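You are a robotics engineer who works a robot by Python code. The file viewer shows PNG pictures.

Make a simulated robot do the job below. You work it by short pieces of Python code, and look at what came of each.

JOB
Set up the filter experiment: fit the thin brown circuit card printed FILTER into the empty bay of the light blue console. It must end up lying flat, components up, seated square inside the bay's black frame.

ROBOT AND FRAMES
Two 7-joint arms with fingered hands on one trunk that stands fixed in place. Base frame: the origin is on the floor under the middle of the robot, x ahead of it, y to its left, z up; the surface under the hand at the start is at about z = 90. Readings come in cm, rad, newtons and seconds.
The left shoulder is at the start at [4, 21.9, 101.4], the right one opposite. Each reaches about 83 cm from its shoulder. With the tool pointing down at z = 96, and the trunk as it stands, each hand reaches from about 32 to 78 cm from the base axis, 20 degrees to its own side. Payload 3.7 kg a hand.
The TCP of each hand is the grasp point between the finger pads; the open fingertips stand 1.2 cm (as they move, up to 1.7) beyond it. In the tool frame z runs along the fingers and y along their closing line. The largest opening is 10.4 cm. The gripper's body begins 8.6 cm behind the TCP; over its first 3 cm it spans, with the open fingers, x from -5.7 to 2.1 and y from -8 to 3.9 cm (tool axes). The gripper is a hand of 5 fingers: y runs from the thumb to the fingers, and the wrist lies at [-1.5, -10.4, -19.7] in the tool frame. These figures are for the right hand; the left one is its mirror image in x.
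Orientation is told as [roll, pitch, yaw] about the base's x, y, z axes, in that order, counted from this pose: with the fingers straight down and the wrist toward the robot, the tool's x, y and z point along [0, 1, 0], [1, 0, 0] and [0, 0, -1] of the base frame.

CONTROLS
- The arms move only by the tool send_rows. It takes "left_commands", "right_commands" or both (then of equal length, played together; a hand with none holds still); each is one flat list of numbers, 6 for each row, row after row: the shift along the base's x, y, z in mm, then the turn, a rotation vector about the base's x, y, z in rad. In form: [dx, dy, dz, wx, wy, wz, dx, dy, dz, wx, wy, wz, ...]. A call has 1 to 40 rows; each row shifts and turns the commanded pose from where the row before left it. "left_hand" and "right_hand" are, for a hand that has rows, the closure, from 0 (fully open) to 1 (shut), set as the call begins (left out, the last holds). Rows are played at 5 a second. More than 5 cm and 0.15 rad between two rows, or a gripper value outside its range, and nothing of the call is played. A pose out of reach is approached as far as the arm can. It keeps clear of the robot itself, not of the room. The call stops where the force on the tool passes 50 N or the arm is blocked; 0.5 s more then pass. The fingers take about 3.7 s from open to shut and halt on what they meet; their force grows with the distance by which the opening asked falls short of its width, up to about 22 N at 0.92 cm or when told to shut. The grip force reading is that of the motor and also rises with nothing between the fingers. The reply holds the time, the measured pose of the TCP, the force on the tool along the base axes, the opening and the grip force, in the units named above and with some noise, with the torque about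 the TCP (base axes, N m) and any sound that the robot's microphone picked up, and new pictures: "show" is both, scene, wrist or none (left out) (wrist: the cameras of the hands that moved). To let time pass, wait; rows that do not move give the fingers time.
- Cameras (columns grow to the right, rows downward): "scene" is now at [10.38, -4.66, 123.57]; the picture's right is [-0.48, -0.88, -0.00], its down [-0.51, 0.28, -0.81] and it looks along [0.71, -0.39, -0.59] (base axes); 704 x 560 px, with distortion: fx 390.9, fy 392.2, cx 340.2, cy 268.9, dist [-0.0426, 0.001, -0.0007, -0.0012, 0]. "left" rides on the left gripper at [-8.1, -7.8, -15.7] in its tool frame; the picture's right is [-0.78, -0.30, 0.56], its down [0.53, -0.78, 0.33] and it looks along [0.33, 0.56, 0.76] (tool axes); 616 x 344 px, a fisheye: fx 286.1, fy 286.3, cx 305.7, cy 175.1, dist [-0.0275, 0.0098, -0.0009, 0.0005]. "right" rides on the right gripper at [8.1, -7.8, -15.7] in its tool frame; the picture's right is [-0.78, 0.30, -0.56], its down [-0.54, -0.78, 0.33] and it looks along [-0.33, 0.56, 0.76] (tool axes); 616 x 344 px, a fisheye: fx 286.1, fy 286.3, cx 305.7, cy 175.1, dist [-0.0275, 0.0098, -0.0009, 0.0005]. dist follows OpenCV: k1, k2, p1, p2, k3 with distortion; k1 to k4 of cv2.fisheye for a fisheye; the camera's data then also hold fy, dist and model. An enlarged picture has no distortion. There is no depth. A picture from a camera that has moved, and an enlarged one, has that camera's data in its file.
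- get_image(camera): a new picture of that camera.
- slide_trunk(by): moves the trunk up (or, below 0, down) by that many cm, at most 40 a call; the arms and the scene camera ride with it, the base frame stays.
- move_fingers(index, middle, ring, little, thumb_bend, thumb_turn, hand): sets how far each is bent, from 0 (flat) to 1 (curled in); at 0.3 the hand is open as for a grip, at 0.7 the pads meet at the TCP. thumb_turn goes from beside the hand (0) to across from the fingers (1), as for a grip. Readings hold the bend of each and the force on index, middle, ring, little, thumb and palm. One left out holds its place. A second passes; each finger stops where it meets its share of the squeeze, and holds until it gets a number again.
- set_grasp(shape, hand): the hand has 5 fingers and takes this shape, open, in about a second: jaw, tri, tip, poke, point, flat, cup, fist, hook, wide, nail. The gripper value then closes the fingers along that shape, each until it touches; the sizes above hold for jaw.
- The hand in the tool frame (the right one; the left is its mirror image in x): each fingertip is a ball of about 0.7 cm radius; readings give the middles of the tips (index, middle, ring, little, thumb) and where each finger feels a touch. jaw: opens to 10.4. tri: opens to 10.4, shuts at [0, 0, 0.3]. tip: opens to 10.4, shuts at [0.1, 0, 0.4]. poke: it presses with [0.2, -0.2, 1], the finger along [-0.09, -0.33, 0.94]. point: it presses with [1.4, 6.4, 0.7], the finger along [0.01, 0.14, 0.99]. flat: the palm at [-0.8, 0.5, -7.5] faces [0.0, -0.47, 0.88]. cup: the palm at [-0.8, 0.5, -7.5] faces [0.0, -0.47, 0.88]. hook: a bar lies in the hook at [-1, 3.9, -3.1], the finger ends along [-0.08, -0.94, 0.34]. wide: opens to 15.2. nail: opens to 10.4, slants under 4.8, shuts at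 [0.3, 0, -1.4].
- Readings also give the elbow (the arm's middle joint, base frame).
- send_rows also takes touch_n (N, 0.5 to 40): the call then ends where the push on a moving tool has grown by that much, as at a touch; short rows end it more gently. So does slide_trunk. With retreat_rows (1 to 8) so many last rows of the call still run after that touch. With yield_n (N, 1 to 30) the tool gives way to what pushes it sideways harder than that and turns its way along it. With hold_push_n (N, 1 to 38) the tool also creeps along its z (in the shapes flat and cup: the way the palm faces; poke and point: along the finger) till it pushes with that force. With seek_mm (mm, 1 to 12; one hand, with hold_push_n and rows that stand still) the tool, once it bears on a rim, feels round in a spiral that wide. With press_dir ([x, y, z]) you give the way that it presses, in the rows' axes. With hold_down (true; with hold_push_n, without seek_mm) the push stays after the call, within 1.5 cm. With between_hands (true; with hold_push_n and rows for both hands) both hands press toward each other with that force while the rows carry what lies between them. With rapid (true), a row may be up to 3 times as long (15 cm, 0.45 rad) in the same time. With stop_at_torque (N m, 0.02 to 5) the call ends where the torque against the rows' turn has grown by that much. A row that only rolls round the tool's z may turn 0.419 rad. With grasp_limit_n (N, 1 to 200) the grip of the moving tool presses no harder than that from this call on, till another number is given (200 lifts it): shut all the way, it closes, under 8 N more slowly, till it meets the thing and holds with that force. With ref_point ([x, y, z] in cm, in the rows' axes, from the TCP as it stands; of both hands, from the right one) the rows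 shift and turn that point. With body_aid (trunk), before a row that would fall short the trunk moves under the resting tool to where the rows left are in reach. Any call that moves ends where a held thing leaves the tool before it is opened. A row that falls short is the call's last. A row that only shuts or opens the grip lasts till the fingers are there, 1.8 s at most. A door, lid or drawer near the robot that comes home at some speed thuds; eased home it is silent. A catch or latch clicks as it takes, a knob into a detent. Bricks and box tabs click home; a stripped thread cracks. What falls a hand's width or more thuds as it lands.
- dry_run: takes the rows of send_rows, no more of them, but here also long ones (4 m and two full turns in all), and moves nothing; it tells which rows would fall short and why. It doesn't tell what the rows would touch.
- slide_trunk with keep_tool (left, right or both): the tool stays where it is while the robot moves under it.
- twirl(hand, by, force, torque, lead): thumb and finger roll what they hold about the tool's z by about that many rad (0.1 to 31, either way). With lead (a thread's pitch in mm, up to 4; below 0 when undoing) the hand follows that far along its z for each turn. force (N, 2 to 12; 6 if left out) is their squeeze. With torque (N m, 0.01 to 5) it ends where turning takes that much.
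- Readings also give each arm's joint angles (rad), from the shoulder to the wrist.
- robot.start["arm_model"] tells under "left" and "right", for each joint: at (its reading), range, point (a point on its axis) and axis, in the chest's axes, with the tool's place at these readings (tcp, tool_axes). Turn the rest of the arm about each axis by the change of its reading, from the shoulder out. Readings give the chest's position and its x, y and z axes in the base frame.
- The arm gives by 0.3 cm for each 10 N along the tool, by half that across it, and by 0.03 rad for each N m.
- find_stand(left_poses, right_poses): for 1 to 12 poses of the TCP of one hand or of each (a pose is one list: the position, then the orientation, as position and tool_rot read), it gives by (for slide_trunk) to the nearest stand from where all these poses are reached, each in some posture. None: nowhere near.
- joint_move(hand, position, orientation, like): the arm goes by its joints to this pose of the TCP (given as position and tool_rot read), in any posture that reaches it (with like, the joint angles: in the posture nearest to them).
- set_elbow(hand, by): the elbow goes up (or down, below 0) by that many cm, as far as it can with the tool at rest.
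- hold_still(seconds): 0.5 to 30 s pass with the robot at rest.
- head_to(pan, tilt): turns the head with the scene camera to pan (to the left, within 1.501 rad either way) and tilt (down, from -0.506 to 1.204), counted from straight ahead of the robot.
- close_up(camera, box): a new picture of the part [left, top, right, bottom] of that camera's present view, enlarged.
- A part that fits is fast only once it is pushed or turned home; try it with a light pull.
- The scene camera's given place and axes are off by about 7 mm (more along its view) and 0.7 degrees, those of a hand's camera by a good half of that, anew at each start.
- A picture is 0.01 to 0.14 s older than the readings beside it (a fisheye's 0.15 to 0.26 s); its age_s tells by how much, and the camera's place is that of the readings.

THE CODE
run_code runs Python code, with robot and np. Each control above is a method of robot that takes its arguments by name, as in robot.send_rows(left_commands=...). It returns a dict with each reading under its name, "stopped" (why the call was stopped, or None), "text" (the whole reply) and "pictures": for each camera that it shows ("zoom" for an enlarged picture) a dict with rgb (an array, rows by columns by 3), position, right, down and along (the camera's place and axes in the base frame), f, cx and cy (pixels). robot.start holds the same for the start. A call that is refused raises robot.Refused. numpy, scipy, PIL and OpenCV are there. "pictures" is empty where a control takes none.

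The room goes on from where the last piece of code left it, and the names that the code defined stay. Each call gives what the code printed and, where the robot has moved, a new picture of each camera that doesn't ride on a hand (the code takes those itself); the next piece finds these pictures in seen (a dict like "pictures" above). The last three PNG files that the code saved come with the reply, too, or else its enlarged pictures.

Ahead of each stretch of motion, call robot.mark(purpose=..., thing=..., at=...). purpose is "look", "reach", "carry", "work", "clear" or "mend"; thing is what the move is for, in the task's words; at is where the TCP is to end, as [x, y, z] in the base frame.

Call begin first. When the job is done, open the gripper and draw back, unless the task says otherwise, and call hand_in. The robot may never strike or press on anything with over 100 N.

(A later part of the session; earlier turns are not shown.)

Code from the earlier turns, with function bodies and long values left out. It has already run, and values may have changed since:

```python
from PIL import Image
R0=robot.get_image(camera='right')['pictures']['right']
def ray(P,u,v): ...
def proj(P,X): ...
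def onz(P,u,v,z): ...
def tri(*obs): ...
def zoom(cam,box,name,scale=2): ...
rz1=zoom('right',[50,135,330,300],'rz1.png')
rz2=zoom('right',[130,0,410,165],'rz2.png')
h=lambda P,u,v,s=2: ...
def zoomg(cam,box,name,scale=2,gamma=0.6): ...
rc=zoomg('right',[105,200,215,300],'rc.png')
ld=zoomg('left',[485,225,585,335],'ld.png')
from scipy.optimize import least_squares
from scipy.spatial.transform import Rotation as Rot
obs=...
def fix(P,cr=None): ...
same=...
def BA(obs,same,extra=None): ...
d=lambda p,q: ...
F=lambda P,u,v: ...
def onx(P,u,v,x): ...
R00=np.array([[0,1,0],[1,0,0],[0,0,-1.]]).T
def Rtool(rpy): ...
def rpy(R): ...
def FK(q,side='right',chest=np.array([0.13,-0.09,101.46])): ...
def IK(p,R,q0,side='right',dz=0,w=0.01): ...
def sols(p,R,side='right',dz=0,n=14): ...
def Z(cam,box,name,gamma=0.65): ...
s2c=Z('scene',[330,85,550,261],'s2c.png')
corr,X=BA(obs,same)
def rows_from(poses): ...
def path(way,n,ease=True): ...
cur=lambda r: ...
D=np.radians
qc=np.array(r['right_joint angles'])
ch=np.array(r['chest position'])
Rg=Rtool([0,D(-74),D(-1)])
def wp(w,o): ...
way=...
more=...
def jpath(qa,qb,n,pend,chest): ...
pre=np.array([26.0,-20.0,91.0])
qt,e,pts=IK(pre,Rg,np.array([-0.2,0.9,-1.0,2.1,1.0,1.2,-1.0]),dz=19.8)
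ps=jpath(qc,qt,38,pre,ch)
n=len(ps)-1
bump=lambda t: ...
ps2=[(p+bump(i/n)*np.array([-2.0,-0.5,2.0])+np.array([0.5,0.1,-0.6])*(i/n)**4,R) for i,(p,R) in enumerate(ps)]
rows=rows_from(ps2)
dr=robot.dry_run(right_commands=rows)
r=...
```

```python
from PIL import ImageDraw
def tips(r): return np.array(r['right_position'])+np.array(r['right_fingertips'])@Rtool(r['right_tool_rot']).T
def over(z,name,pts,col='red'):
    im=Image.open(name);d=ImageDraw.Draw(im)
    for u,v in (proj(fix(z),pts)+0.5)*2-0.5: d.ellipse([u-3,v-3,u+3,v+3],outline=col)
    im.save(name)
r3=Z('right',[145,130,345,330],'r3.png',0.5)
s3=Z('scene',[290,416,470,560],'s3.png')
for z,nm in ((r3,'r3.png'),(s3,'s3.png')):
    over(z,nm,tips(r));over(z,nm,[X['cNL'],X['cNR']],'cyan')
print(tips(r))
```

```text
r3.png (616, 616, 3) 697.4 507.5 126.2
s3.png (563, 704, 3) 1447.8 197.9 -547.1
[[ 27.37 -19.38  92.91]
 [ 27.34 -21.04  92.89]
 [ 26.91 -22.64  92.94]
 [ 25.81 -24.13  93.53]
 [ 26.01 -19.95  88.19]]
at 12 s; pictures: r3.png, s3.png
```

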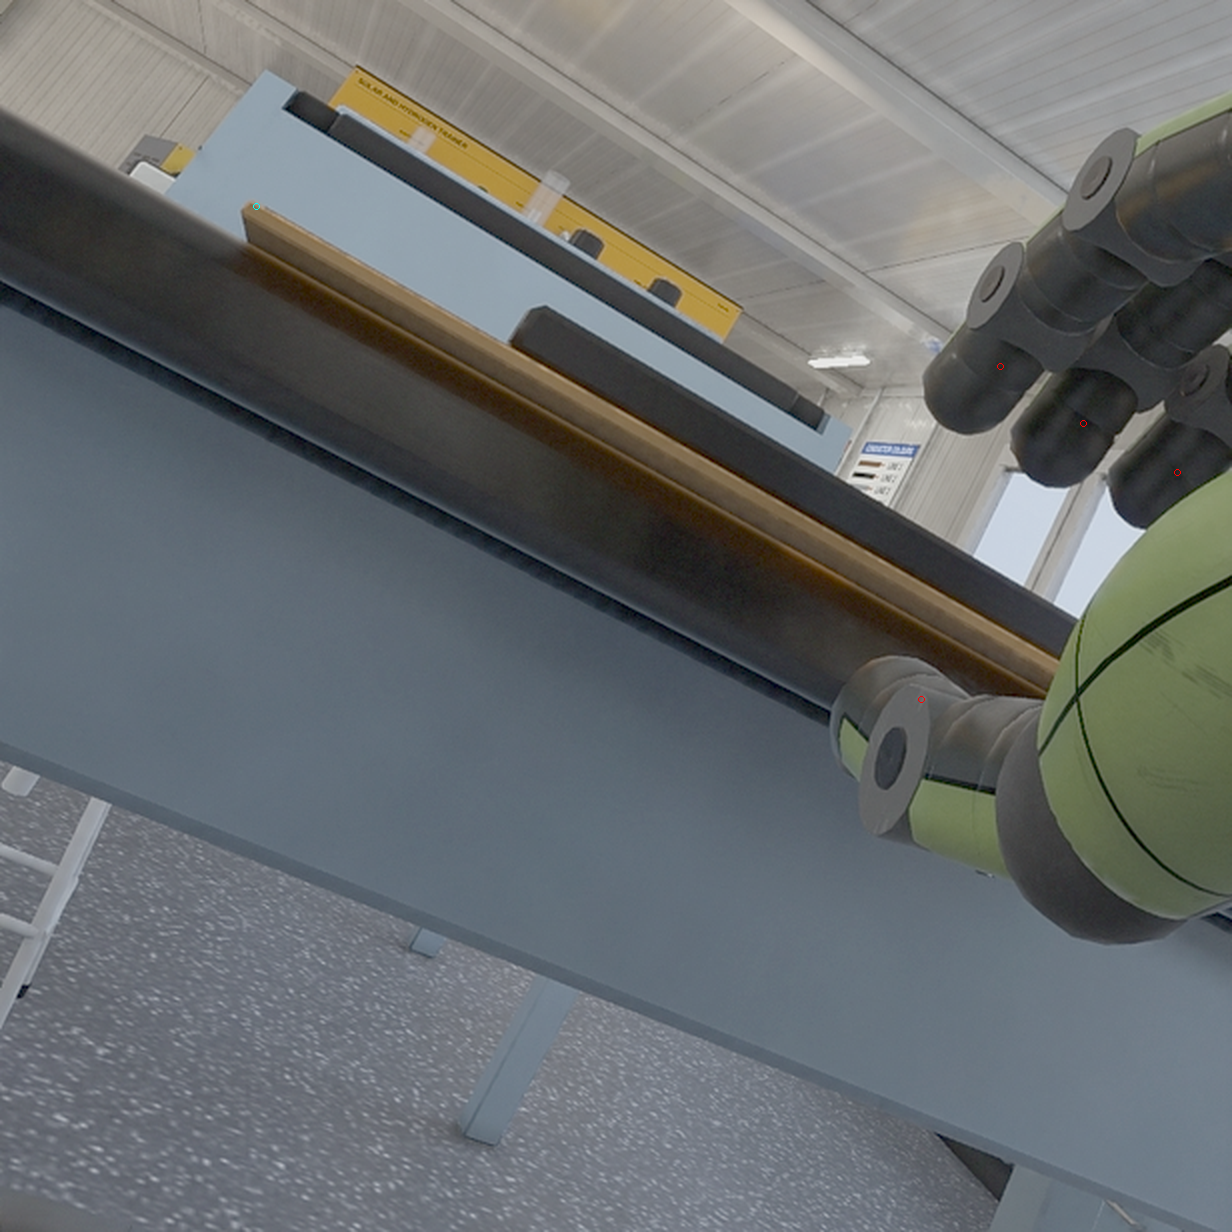

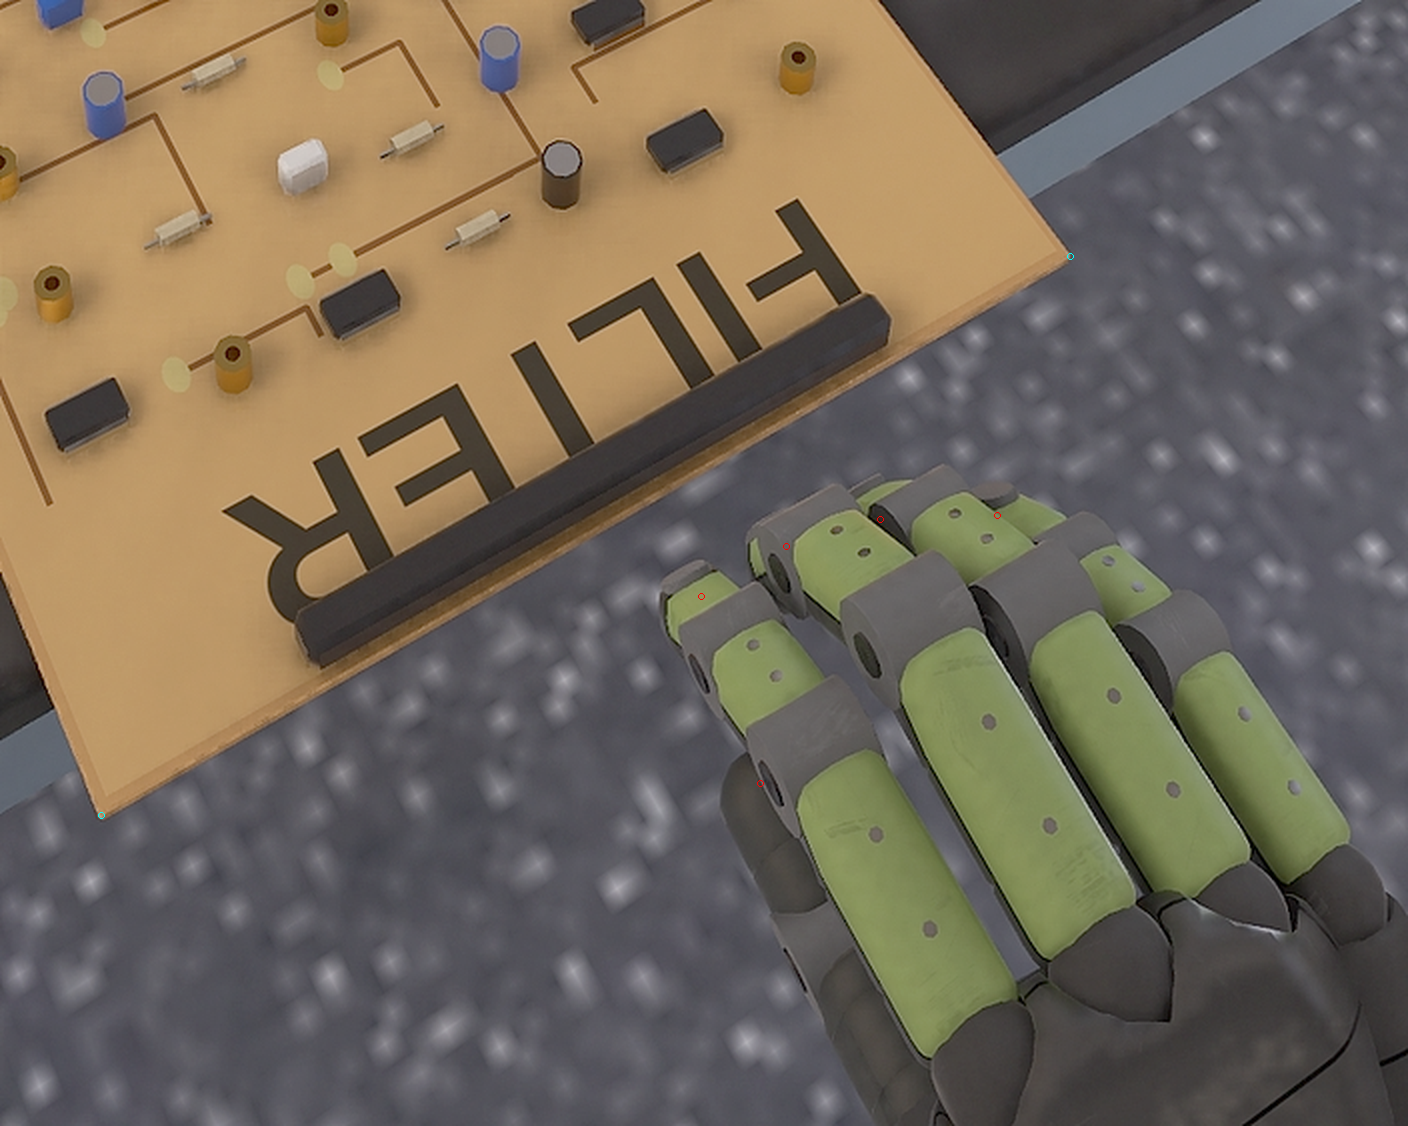

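```python
for k,uv in dict(TL=(266,70),TLi=(297,89),DL=(283,108),TR=(852,428),DR=(822,433),cNL=(247,205)).items(): obs[k].append(h(r3,*uv))
obs['cNL'].append(h(s3,101,817));obs['cNR'].append(h(s3,1070,257))
T=tips(r)
T2=np.array([34.26,-25.49,127.46])+np.array([[0.66, 5.78, 0.24], [-1.06, 5.84, 0.4], [-2.81, 5.82, -0.03], [-4.31, 5.68, -1.95], [-0.01, -5.9, 0.23]])@Rtool([0.002,0.001,-0.001]).T
print('s2c',(proj(fix(s2c),T2)+.5)*2-.5,'seen (275,672),(362,655),(448,607),(548,484),(838,1000)')
T0=tips(robot.start)
print('rz2',(proj(fix(rz2),T0)+.5)*2-.5,'seen (822,1002),(876,1043),(936,1070)')
print('rz1',(proj(fix(rz1),T0)+.5)*2-.5,'thumb seen (1030,857)')
print('cam in tool',Rtool(r['right_tool_rot']).T@(r3['position']-np.array(r['right_position'])),R00.T@(R0['position']-np.array(robot.start['right_position'])))
obs['idx']=[h(r3,970,387),h(s3,699,600)]
obs['thb']=[h(r3,890,712),h(s3,760,792)]
print(tri(*[(fix(P),u,v) for P,u,v in obs['idx']]),T[0]);print(tri(*[(fix(P),u,v) for P,u,v in obs['thb']]),T[4])
corr_old,X_old=corr,X
corr,X=BA(obs,same,extra=lambda X:list((X['idx']-T[0])/0.1)+list((X['thb']-T[4])/0.15))
```

```text
s2c [[269.58 642.06]
 [358.12 627.87]
 [450.52 580.89]
 [542.98 449.45]
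 [835.03 965.41]] seen (275,672),(362,655),(448,607),(548,484),(838,1000)
rz2 [[ 833.43  996.51]
 [ 884.25 1036.17]
 [ 947.95 1069.35]
 [1047.86 1082.77]
 [ 668.79 1539.02]] seen (822,1002),(876,1043),(936,1070)
rz1 [[1179.97  381.83]
 [1223.34  415.67]
 [1277.69  443.98]
 [1362.95  455.44]
 [1039.49  844.75]] thumb seen (1030,857)
cam in tool [  8.26  -7.99 -15.56] [  8.04  -7.69 -15.52]
(array([ 27.54, -19.32,  92.47]), [0.13, 0.13]) [ 27.37 -19.38  92.91]
(array([ 26.05, -19.81,  87.89]), [0.15, 0.15]) [ 26.01 -19.95  88.19]
rms 0.61358186353405
scene [0.11 0.46 0.18] [0.1  0.08 0.8 ]
right [ 0.61 -0.45 -0.4 ] [ 0.34  0.26 -0.16]
left [-0.18 -0.02 -0.19] [ 0.14  0.01 -0.21]
cFL [ 52.56 -10.12  90.08] [0.06 0.08 0.06] [0.03, 0.02, 0.05, 0.02, 0.03]
cFR [ 52.21 -30.16  90.1 ] [0.06 0.09 0.06] [0.01, 0.03, 0.06, 0.02, 0.02]
cNL [30.53 -9.77 90.05] [0.04 0.08 0.05] [0.02, 0.03, 0.05, 0.01, 0.01, 0.0]
cNR [ 30.18 -29.76  90.08] [0.05 0.08 0.06] [0.03, 0.05, 0.01, 0.03]
cR [ 33.87 -13.65  90.12] [0.04 0.08 0.06] [0.01, 0.02, 0.04, 0.01, 0.02]
cE [ 33.77 -18.39  90.13] [0.04 0.08 0.06] [0.01, 0.02, 0.01, 0.02, 0.02]
cF [ 33.66 -25.92  90.11] [0.05 0.08 0.06] [0.01, 0.01, 0.01]
cp1 [ 36.47 -13.98  90.13] [0.04 0.08 0.06] [0.01, 0.01, 0.02, 0.01, 0.02]
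cp2 [ 40.41 -19.29  90.12] [0.04 0.08 0.06] [0.01, 0.02, 0.01, 0.01, 0.01]
cp3 [ 41.82 -26.19  90.14] [0.04 0.08 0.06] [0.01, 0.02, 0.01, 0.01, 0.01]
cp4 [ 43.63 -15.52  90.12] [0.04 0.08 0.06] [0.02, 0.02, 0.02, 0.02]
BL [64.41 -4.92 91.52] [0.06 0.09 0.06] [0.03, 0.03, 0.01, 0.04]
BR [ 64.52 -31.73  91.52] [0.05 0.1  0.07] [0.03, 0.03, 0.02, 0.04]
TL [65.96 -4.92 98.26] [0.04 0.09 0.05] [0.04, 0.07, 0.07, 0.03, 0.07]
TLi [65.95 -6.09 98.25] [0.04 0.09 0.05] [0.05, 0.04, 0.02, 0.05, 0.04]
TR [ 66.05 -31.73  98.32] [0.04 0.09 0.05] [0.04, 0.06, 0.05, 0.04, 0.11]
TRi [ 66.09 -30.56  98.27] [0.05 0.09 0.06] [0.03, 0.02, 0.02, 0.02]
DL [65.72 -6.13 97.28] [0.05 0.09 0.05] [0.02, 0.03, 0.02, 0.02, 0.04]
DR [ 65.8  -30.49  97.36] [0.04 0.09 0.05] [0.08, 0.08, 0.05, 0.05, 0.08]
railL [89.93 -7.6  98.54] [0.11 0.11 0.08] [0.01, 0.01, 0.05, 0.05]
railR [ 90.05 -28.83  98.55] [0.13 0.12 0.09] [0.02, 0.03, 0.04]
railRo [ 90.03 -30.17  98.53] [0.1  0.12 0.08] [0.04, 0.01, 0.05, 0.03]
floorL [89.89 -7.81 98.18] [0.13 0.11 0.1 ] [0.01, 0.03, 0.05, 0.05]
floorR [ 90.06 -28.65  98.15] [0.13 0.12 0.1 ] [0.01, 0.0, 0.02]
frL [66.01 -8.   97.39] [0.05 0.09 0.06] [0.02, 0.03, 0.02, 0.01]
frR [ 66.09 -28.72  97.41] [0.05 0.09 0.06] [0.0, 0.04, 0.01, 0.04]
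ftL [66.99 -8.01 98.51] [0.05 0.09 0.06] [0.03, 0.01, 0.03, 0.06]
ftR [ 67.06 -28.64  98.52] [0.05 0.1  0.07] [0.03, 0.02, 0.05]
scrL [ 91.12  -6.69 103.45] [0.11 0.11 0.08] [0.01, 0.01, 0.03, 0.02]
scrR [ 91.18 -29.67 103.46] [0.1  0.12 0.08] [0.02, 0.03, 0.02, 0.02]
backL [102.62  -4.8  103.36] [0.22 0.12 0.1 ] [0.03, 0.03, 0.03, 0.02]
backR [102.6  -31.67 103.36] [0.22 0.14 0.1 ] [0.07, 0.06, 0.06, 0.07]
idx [ 27.56 -19.38  92.78] [0.05 0.07 0.05] [0.0, 0.0]
thb [ 26.1  -19.91  88.12] [0.05 0.08 0.05] [0.0, 0.0]
at 12 s; pictures: none, as the robot has not moved
```

```python
obs2={k:v for k,v in obs.items() if k not in('idx','thb')}
import io,contextlib
with contextlib.redirect_stdout(io.StringIO()): corr,X=BA(obs2,same)
print(corr)
for k in ('cNL','cNR','cFL','cFR','cE','ftL','ftR','frL','frR','floorL','floorR','DL'): print(k,X[k])
for nm,a_,b_ in (('idx tip',(970,387),(699,600)),('idx DIP',(993,284),(699,672)),('idx PIP',(1096,178),(772,783)),('thb tip',(890,712),(760,792)),('thb IP',(890,757),(794,965))):
    print(nm,tri(F(r3,*a_),F(s3,*b_)))
def ony(P,u,v,y):
    o,d=ray(P,u,v); return o+d*(y-o[1])/d[1]
print('table edge',ony(*F(r3,247,240),X['cNL'][1]-0.05),onz(*F(rc,243,370),89),onz(*F(rc,1122,750),89),onz(*F(ld,708,516),89.7),onz(*F(s3,51,708),88.0),onz(*F(s3,999,154),88.0))
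print('lower edge of top',onx(*F(r3,500,538),33.1))
def tcp_cam(P):
    Rc=np.array([P['right'],P['down'],P['along']]).T
    return np.array(P['position'])-Rc@RCT.T@[8.1,-7.8,-15.7],rpy(Rc@RCT.T)
RCT=Rtool([0,-0.001,-0.001]).T@np.array([R0['right'],R0['down'],R0['along']]).T
for i in range(3): print(tcp_cam(robot.get_image(camera='right')['pictures']['right']))
print(ps2[-1][0])
```

```text
{'scene': array([0.08, 0.51, 0.2 , 0.  , 0.  , 0.01]), 'right': array([ 0.51, -0.4 , -0.37,  0.01,  0.01, -0.  ]), 'left': array([-0.16,  0.03, -0.17,  0.  , -0.  , -0.  ])}
cNL [30.54 -9.74 90.  ]
cNR [ 30.19 -29.73  90.04]
cFL [ 52.57 -10.1   90.04]
cFR [ 52.22 -30.14  90.06]
cE [ 33.78 -18.36  90.09]
ftL [66.99 -7.99 98.48]
ftR [ 67.05 -28.62  98.49]
frL [66.01 -7.98 97.36]
frR [ 66.09 -28.7   97.38]
floorL [89.9  -7.8  98.15]
floorR [ 90.07 -28.64  98.12]
DL [65.71 -6.11 97.26]
idx tip (array([ 27.6 , -19.35,  92.71]), [0.01, 0.01])
idx DIP (array([ 26.33, -18.41,  93.83]), [0.03, 0.03])
idx PIP (array([ 24.12, -18.13,  95.09]), [0.04, 0.04])
thb tip (array([ 26.12, -19.87,  88.07]), [0.02, 0.02])
thb IP (array([ 23.87, -19.02,  87.6 ]), [0.01, 0.01])
table edge [33.72 -9.79 89.86] [33.1 -9.6 89. ] [ 33.33 -30.11  89.  ] [33.31 -9.6  89.7 ] [33.28 -9.87 88.  ] [ 33.35 -30.82  88.  ]
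lower edge of top [ 33.1  -15.52  87.7 ]
(array([ 26.4 , -19.81,  90.51]), array([-0.  , -1.29, -0.02]))
(array([ 26.4 , -19.81,  90.51]), array([-0.  , -1.29, -0.02]))
(array([ 26.4 , -19.81,  90.51]), array([-0.  , -1.29, -0.02]))
[ 26.5 -19.9  90.4]
at 12 s; pictures: none, as the robot has not moved
```

```python
CMD=[26.5,-19.9,90.4,0,D(-74),D(-1)]
def show(r): print('\n'.join(l for l in r['text'].split('\n') if not l.startswith(('left','trunk','chest axes','head'))))
def go(ways,n,**kw):
    global CMD,r
    ps=path([CMD]+ways,n)
    r=robot.send_rows(right_commands=rows_from(ps),**kw);CMD=list(ways[-1]);show(r);return r
robot.mark(purpose='reach',thing='FILTER circuit card',at=[31.75,-19.85,90.25])
go([[31.75,-19.85,90.25,0,D(-78),D(-1)]],7)
r4=Z('right',[215,170,355,310],'r4.png',0.5)
s4=Z('scene',[290,416,470,560],'s4.png')
print(tcp_cam(r4))
```

```text
time: 13.9
right_position: [31.61, -19.66, 90.45]
right_tool_rot: [-0.013, -1.36, -0.007]
right_force: [0.1, -0.1, 0.6]
right_ft_torque: [0.03, 0.0, 0.01]
right_gripper_width: 3.46
right_grip_force: 0.1
right_shape: jaw
right_bend: [0.58, 0.57, 0.57, 0.57, 0.57, 1.0]
right_finger forces: [0.0, 0.0, 0.0, 0.0, 0.0, 0.0]
right_fingertips: [[0.56, 2.42, 0.35], [-1.1, 2.4, 0.36], [-2.71, 2.34, -0.04], [-4.22, 2.61, -1.23], [-0.03, -2.49, 0.36]]
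right_joint angles: [-0.314, 0.791, -0.962, 1.957, 1.115, 1.384, -0.97]
right_elbow: [-2.14, -42.94, 98.36]
right joints allow a turn about the tool's z of: [2.618, -1.745]
chest position: [0.23, -0.11, 121.35]
r4.png (616, 616, 3) 1113.4 402.5 20.4
s4.png (563, 704, 3) 1447.8 197.9 -547.1
(array([ 31.56, -19.77,  90.46]), array([-0.01, -1.37, -0.01]))
at 14 s; pictures: scene, r4.png, s4.png
```

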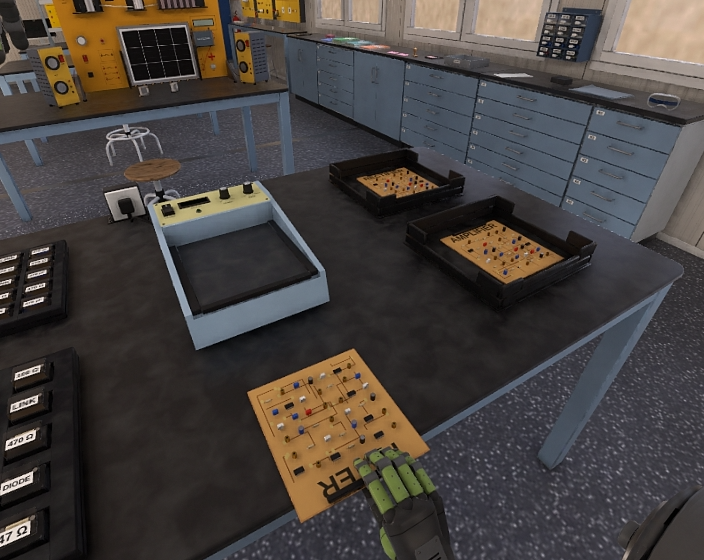

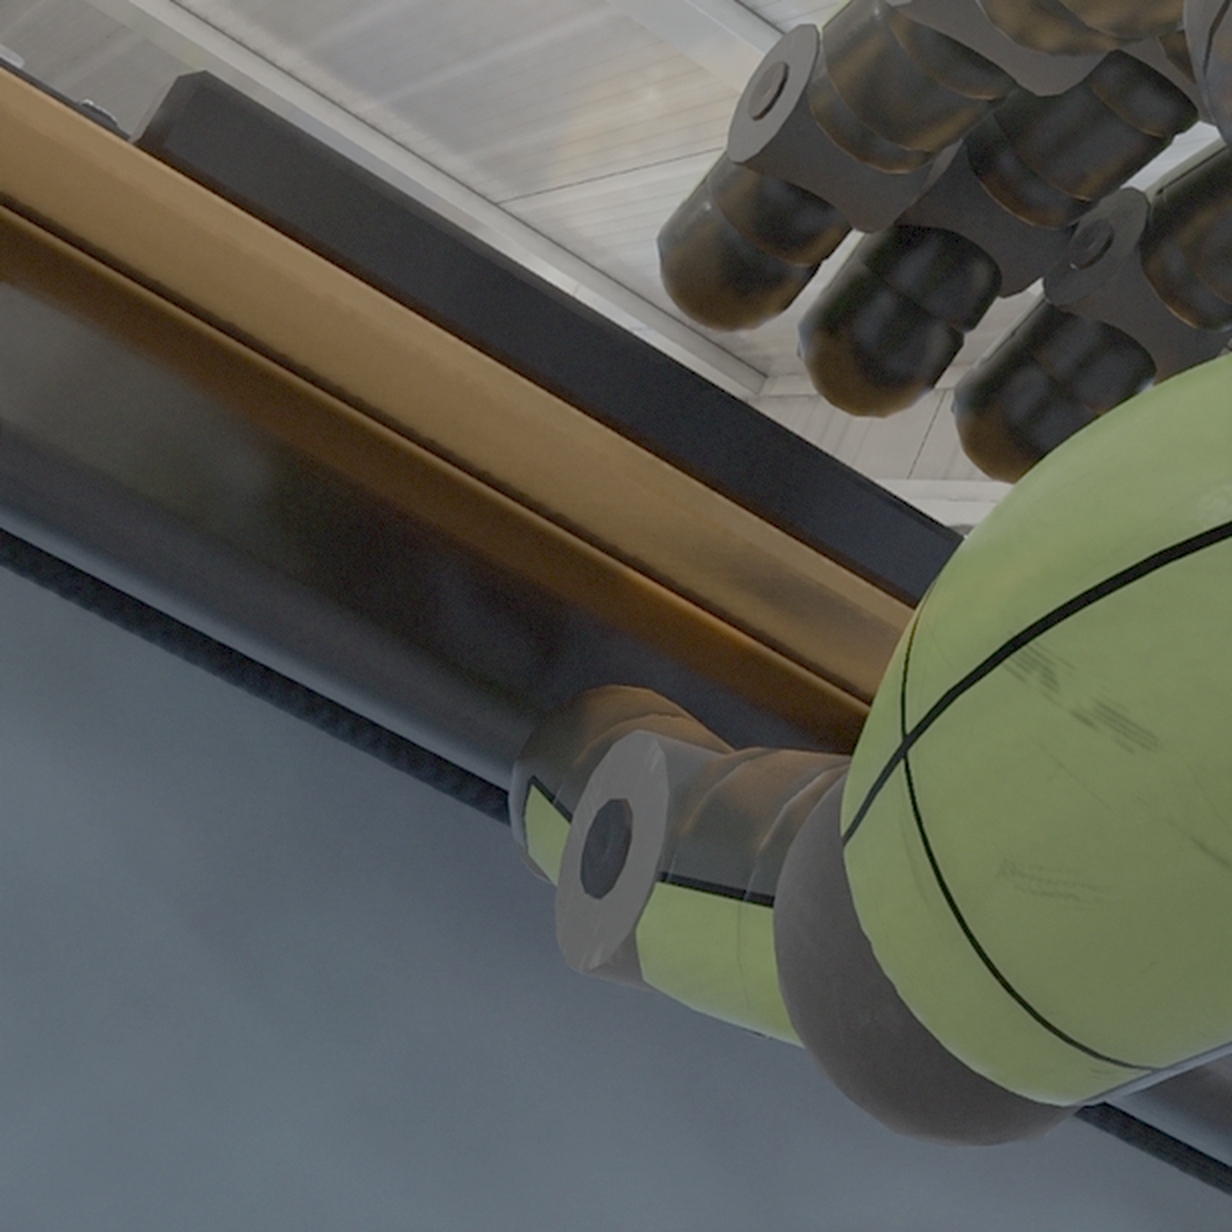

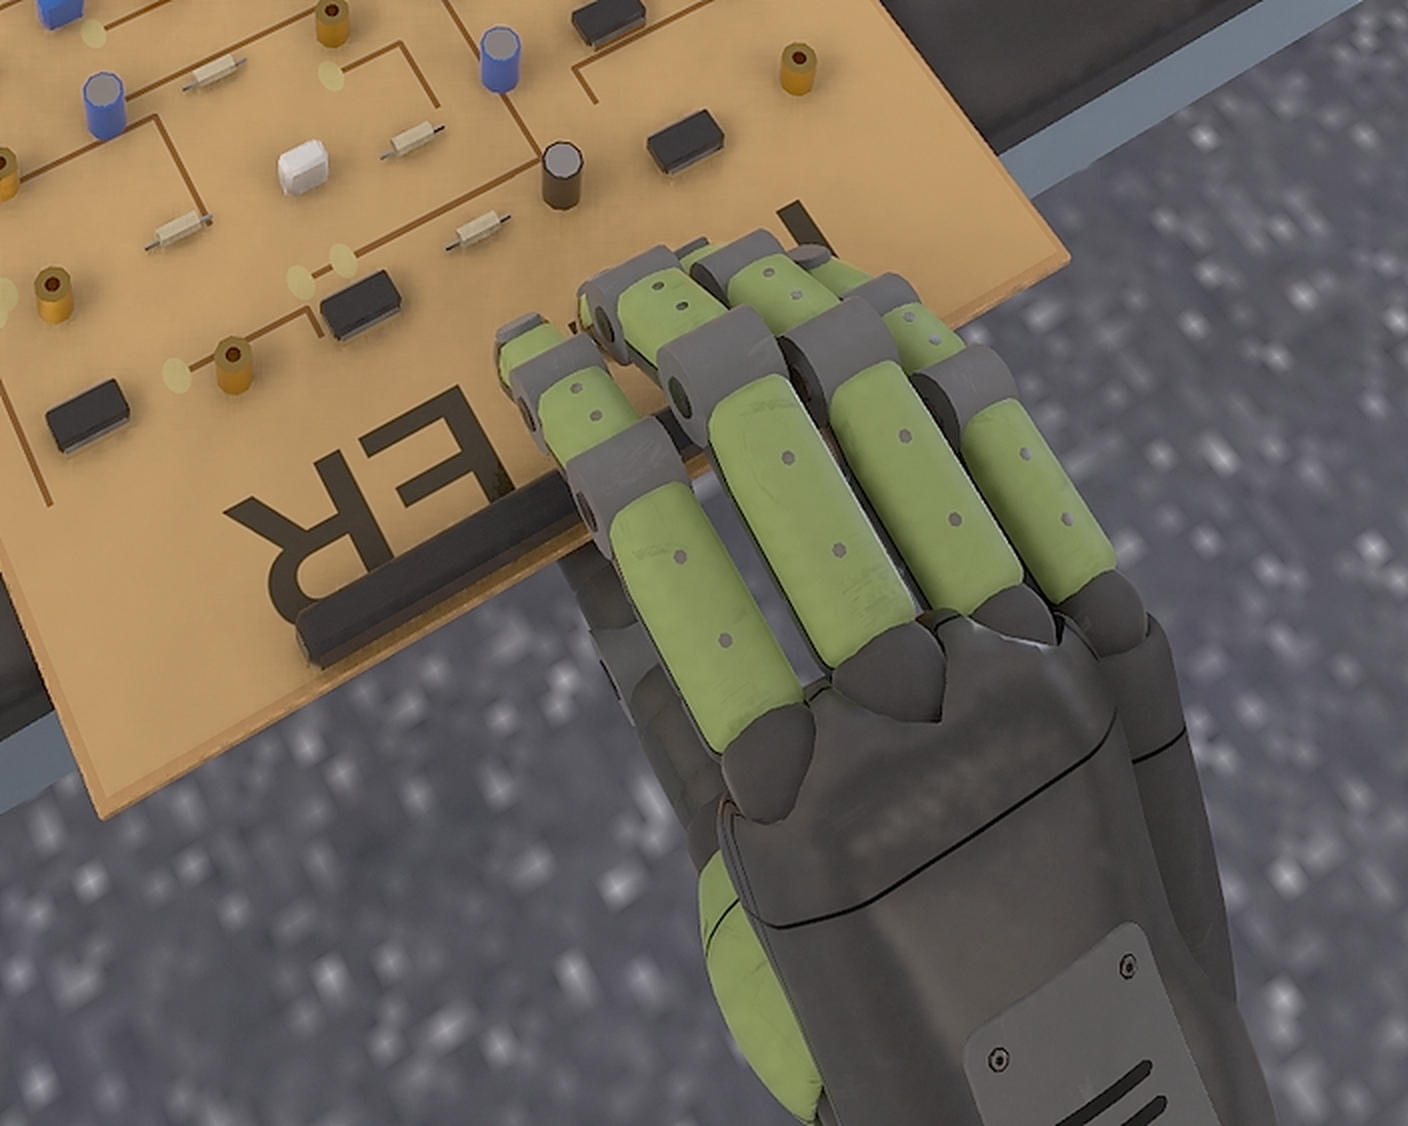

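```python
rows=[1,0,-0.7,0,0,0]*2+[0]*6*7
r=robot.send_rows(right_commands=rows,right_hand=1.0);show(r)
CMD[0]+=0.2;CMD[2]-=0.14
r4=Z('right',[215,170,355,310],'r4.png',0.5)
s4=Z('scene',[215,340,490,560],'s4.png')
print(tcp_cam(r4))
```

```text
time: 16.2
right_position: [31.76, -19.72, 90.37]
right_tool_rot: [-0.032, -1.36, 0.013]
right_force: [0.5, 0.3, 0.5]
right_mean force: [0.28, 0.12, 0.74]
right_ft_torque: [-0.13, 0.1, 0.07]
right_gripper_width: 0.16
right_grip_force: 22.3
right_shape: jaw
right_bend: [0.71, 0.71, 0.7, 0.7, 0.7, 1.0]
right_finger forces: [10.4, 3.8, 2.3, 3.0, 19.1, 0.1]
right_fingertips: [[0.53, 0.61, 0.27], [-1.25, 0.66, 0.21], [-2.71, 0.71, -0.08], [-4.19, 1.03, -1.24], [0.02, -0.71, 0.21]]
right_touch: [[0.6, 0.36, -0.14], [-1.15, 0.09, 0.31], [-2.7, 0.74, -0.78], [-4.23, 0.65, -1.13], [-0.03, -0.23, 0.09]]
right_joint angles: [-0.311, 0.789, -0.96, 1.951, 1.119, 1.377, -0.97]
right_elbow: [-2.24, -43.31, 98.96]
right joints allow a turn about the tool's z of: [2.618, -1.745]
chest position: [0.24, -0.12, 121.35]
r4.png (616, 616, 3) 1113.4 402.5 20.4
s4.png (563, 704, 3) 959.8 319.1 -174.3
(array([ 31.83, -19.73,  90.24]), array([-0.02, -1.36,  0.  ]))
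at 16 s; pictures: scene, r4.png, s4.png
```

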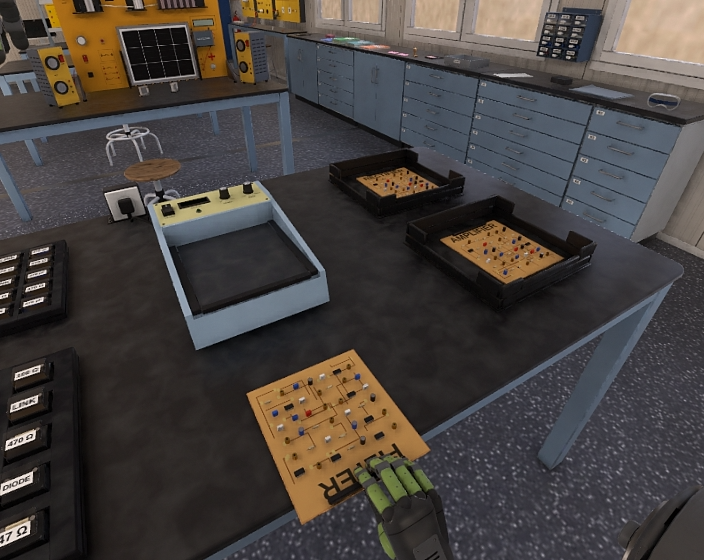

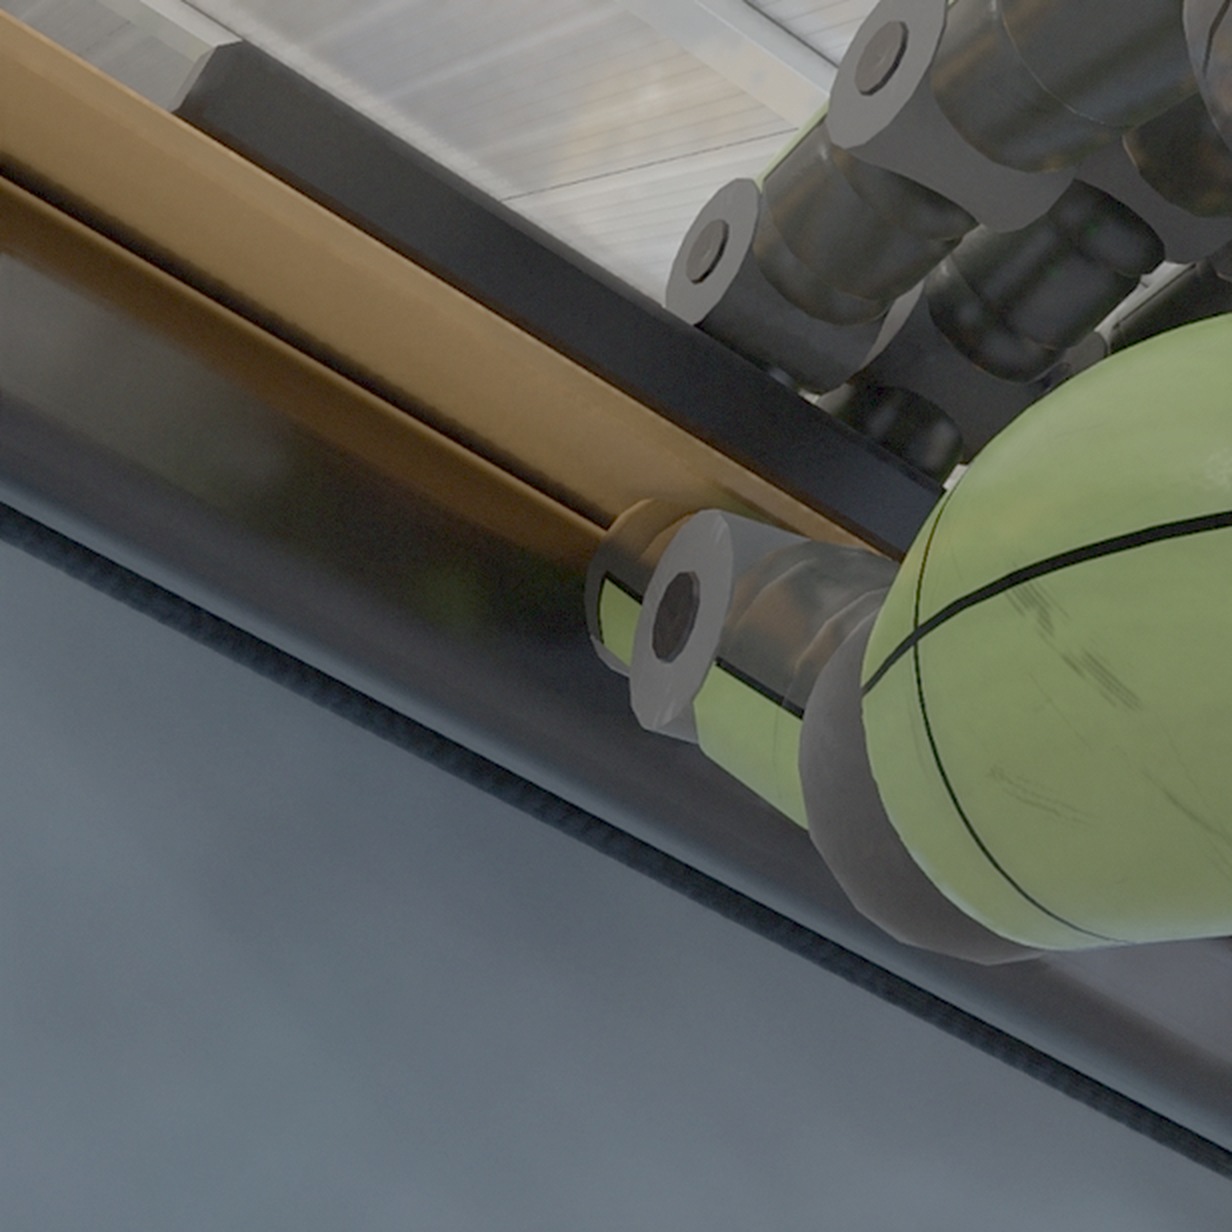

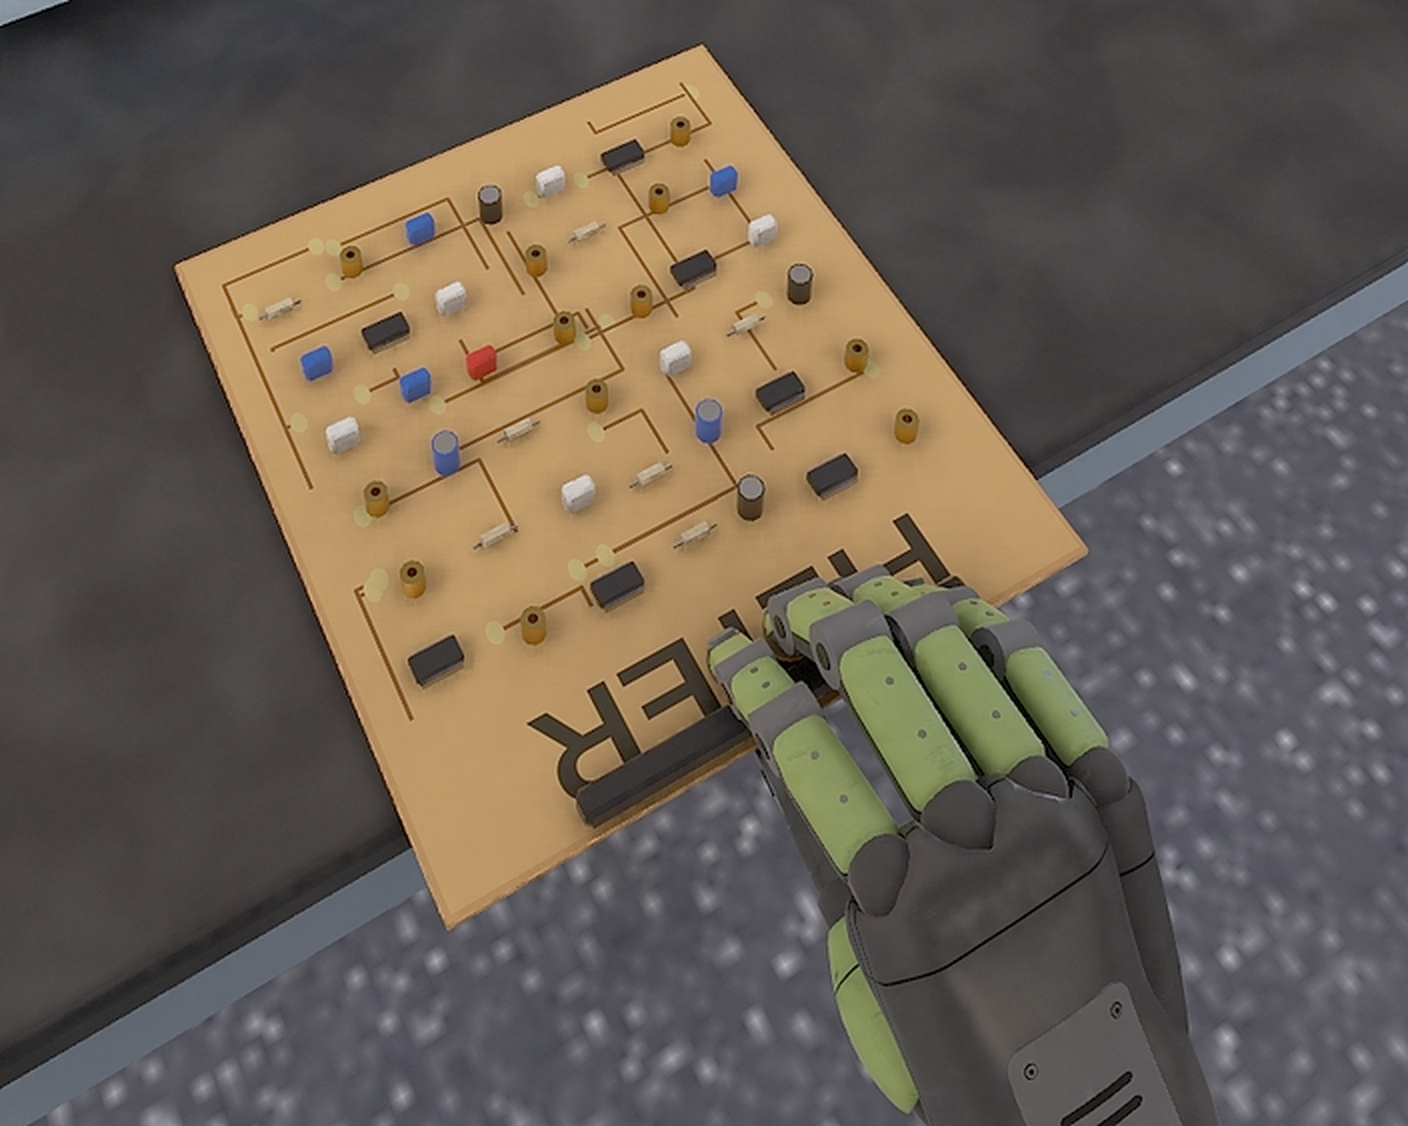

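```python
robot.mark(purpose='carry',thing='FILTER circuit card',at=[64.3,-18.3,99.5])
go([[32.0,-19.8,93.0,0,D(-79),D(-1)],[33.0,-19.7,96.0,0,D(-81),D(-0.7)]],8)
r5=Z('right',[145,130,345,330],'r5.png',0.5)
s5=Z('scene',[215,310,490,530],'s5.png')
print(tcp_cam(r5))
```

```text
time: 18.3
right_position: [32.83, -19.66, 96.22]
right_tool_rot: [0.008, -1.41, -0.025]
right_force: [0.5, -1.0, -1.5]
right_ft_torque: [-0.01, 0.16, 0.0]
right_gripper_width: 0.12
right_grip_force: 21.9
right_shape: jaw
right_bend: [0.7, 0.71, 0.71, 0.7, 0.7, 1.0]
right_finger forces: [13.9, 3.9, 1.9, 1.3, 20.7, 0.0]
right_fingertips: [[0.66, 0.72, 0.22], [-1.18, 0.55, 0.21], [-2.76, 0.57, -0.09], [-4.26, 0.92, -1.13], [0.1, -0.68, 0.23]]
right_touch: [[0.83, 0.71, -0.49], [-1.09, 0.01, 0.37], [-2.68, 0.58, -0.68], [-4.26, 0.45, -1.18], [0.12, -0.1, 0.19]]
right_joint angles: [-0.316, 0.843, -0.908, 2.133, 1.15, 1.321, -1.068]
right_elbow: [-1.85, -44.52, 99.6]
right joints allow a turn about the tool's z of: [2.094, -1.571]
chest position: [0.15, -0.23, 121.21]
r5.png (616, 616, 3) 697.4 507.5 126.2
s5.png (563, 704, 3) 969.9 319.1 -101.9
(array([ 32.81, -19.47,  96.32]), array([ 0.02, -1.41, -0.04]))
at 18 s; pictures: scene, r5.png, s5.png
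```

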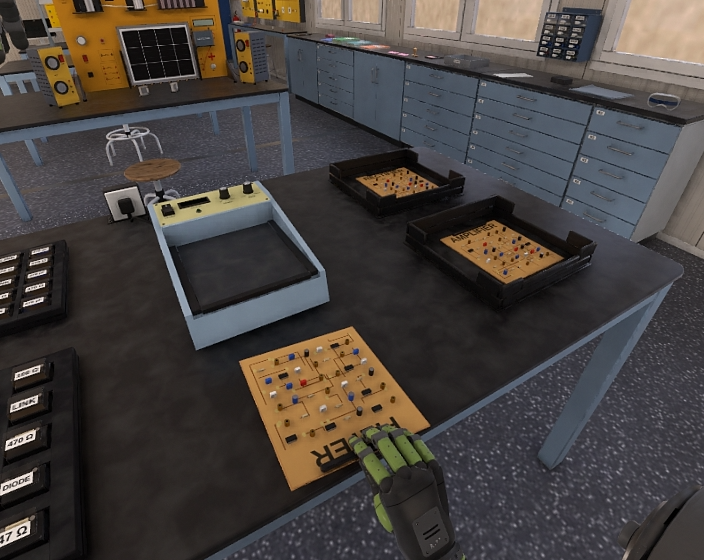

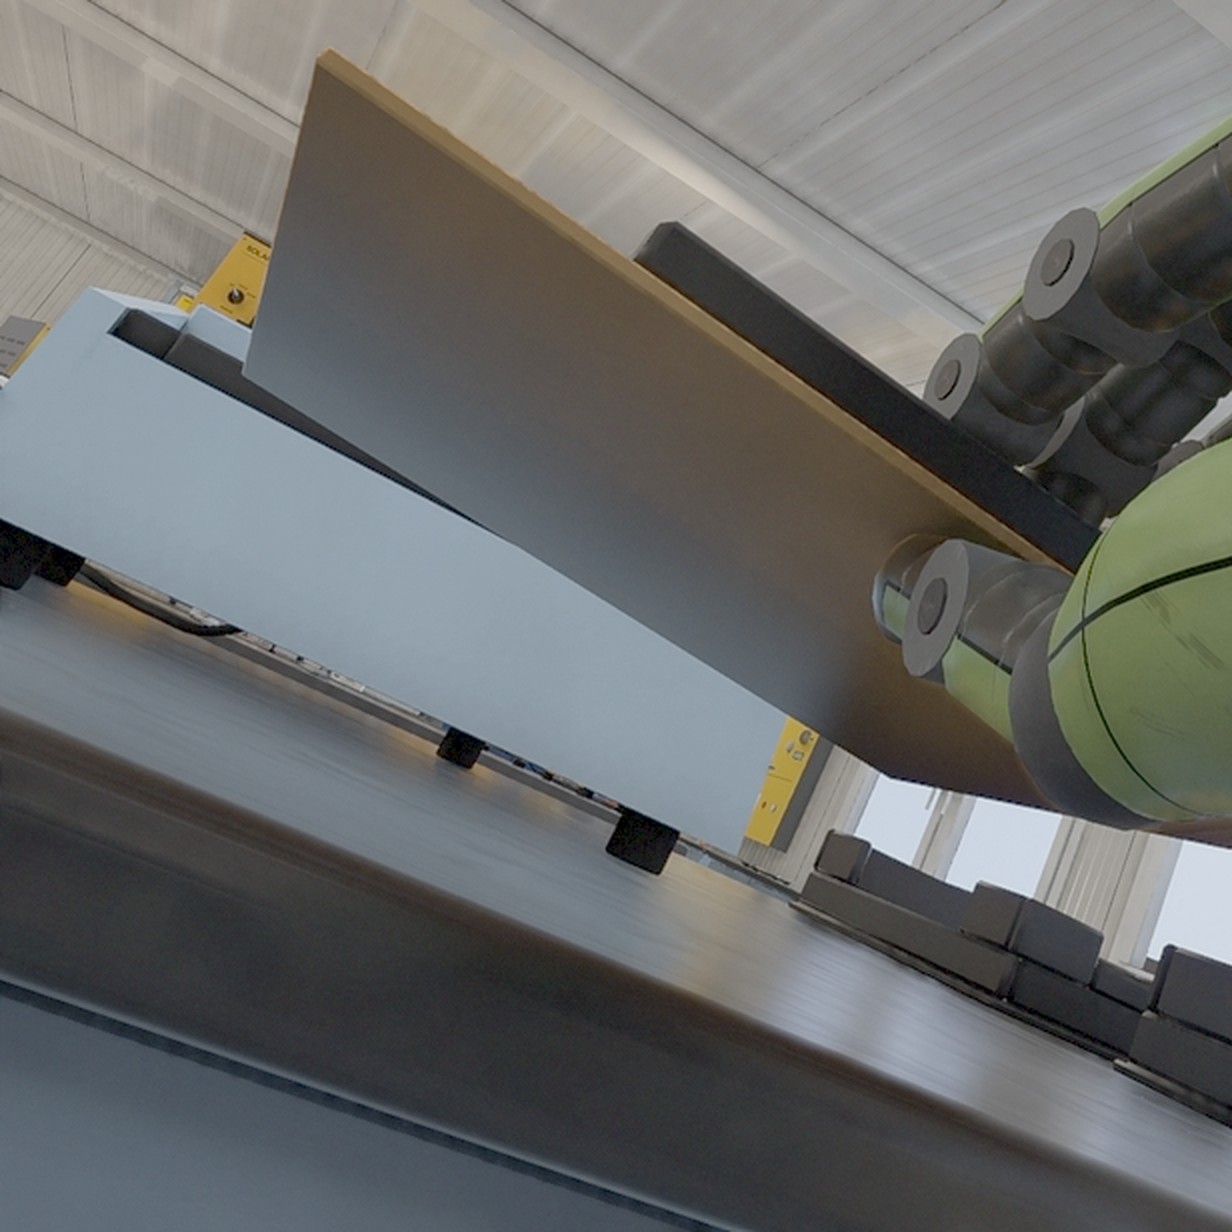

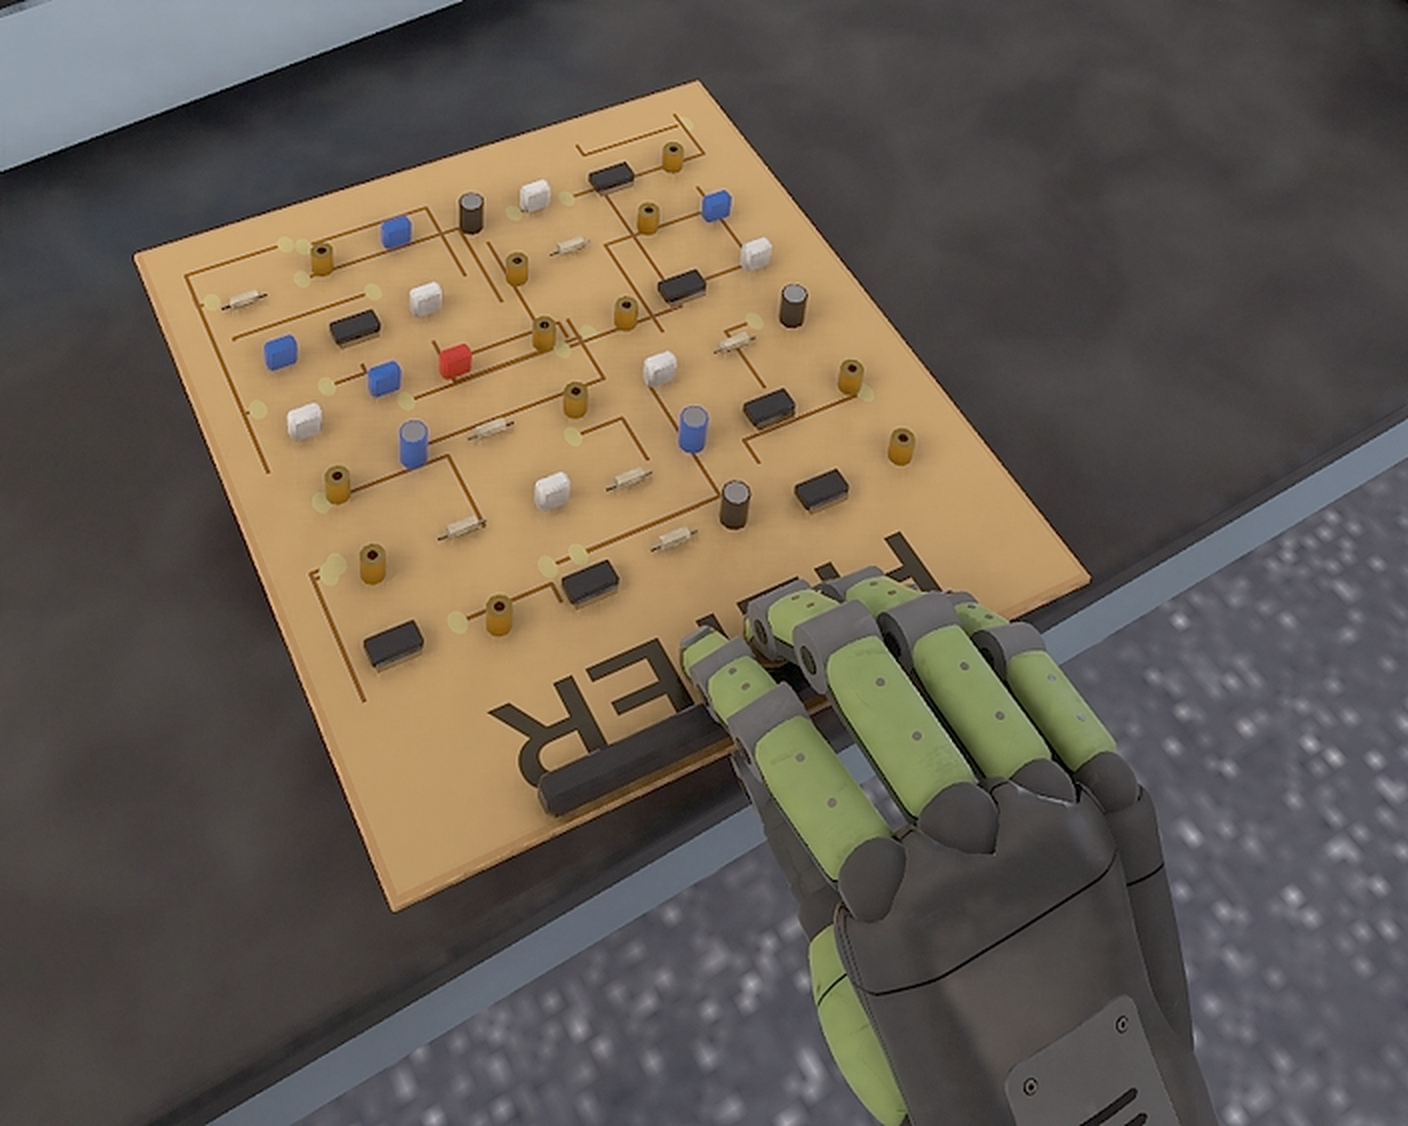

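```python
CW,CL=20.0,22.02
CM=dict(FL=[CL,CW/2,0],FR=[CL,-CW/2,0],NL=[0,CW/2,0],NR=[0,-CW/2,0])
def cardpose(ob,p0):
    def res(p):
        R=Rot.from_euler('xyz',p[3:]).as_matrix()
        return np.concatenate([(proj(P,p[:3]+R@CM[k])[0]-[u,v])/max(0.7,P['f']*0.0007)*(1 if P['cam']=='scene' else 0.4) for k,(P,u,v) in ob])
    s=least_squares(res,np.r_[p0,0,0,0]);R=Rot.from_euler('xyz',s.x[3:]).as_matrix()
    print('near-edge middle',s.x[:3],'rpy deg',np.degrees(s.x[3:]),'rms',np.sqrt(np.mean(s.fun**2)))
    for k in CM: print(k,s.x[:3]+R@CM[k])
    return s.x[:3],R
cp,cR=cardpose([('FL',F(s5,134,256)),('FR',F(s5,699,80)),('NL',F(s5,393,911)),('NR',F(s5,1092,578)),('NL',F(r5,322,52)),('FL',F(r5,243,372)),('FR',F(r5,892,775))],[31.5,-19.6,96])
tp,to=tcp_cam(r5);tR=Rtool(to)
print('card in tool',tR.T@(cp-tp))
```

```text
near-edge middle [ 31.18 -19.47  96.2 ] rpy deg [ 4.23  0.99 -1.84] rms 0.6893842768091907
FL [ 53.52 -10.21  96.56]
FR [ 52.85 -30.15  95.08]
NL [31.51 -9.51 96.94]
NR [ 30.84 -29.44  95.46]
card in tool [-0.03 -0.37 -1.6 ]
at 18 s; pictures: none, as the robot has not moved
```

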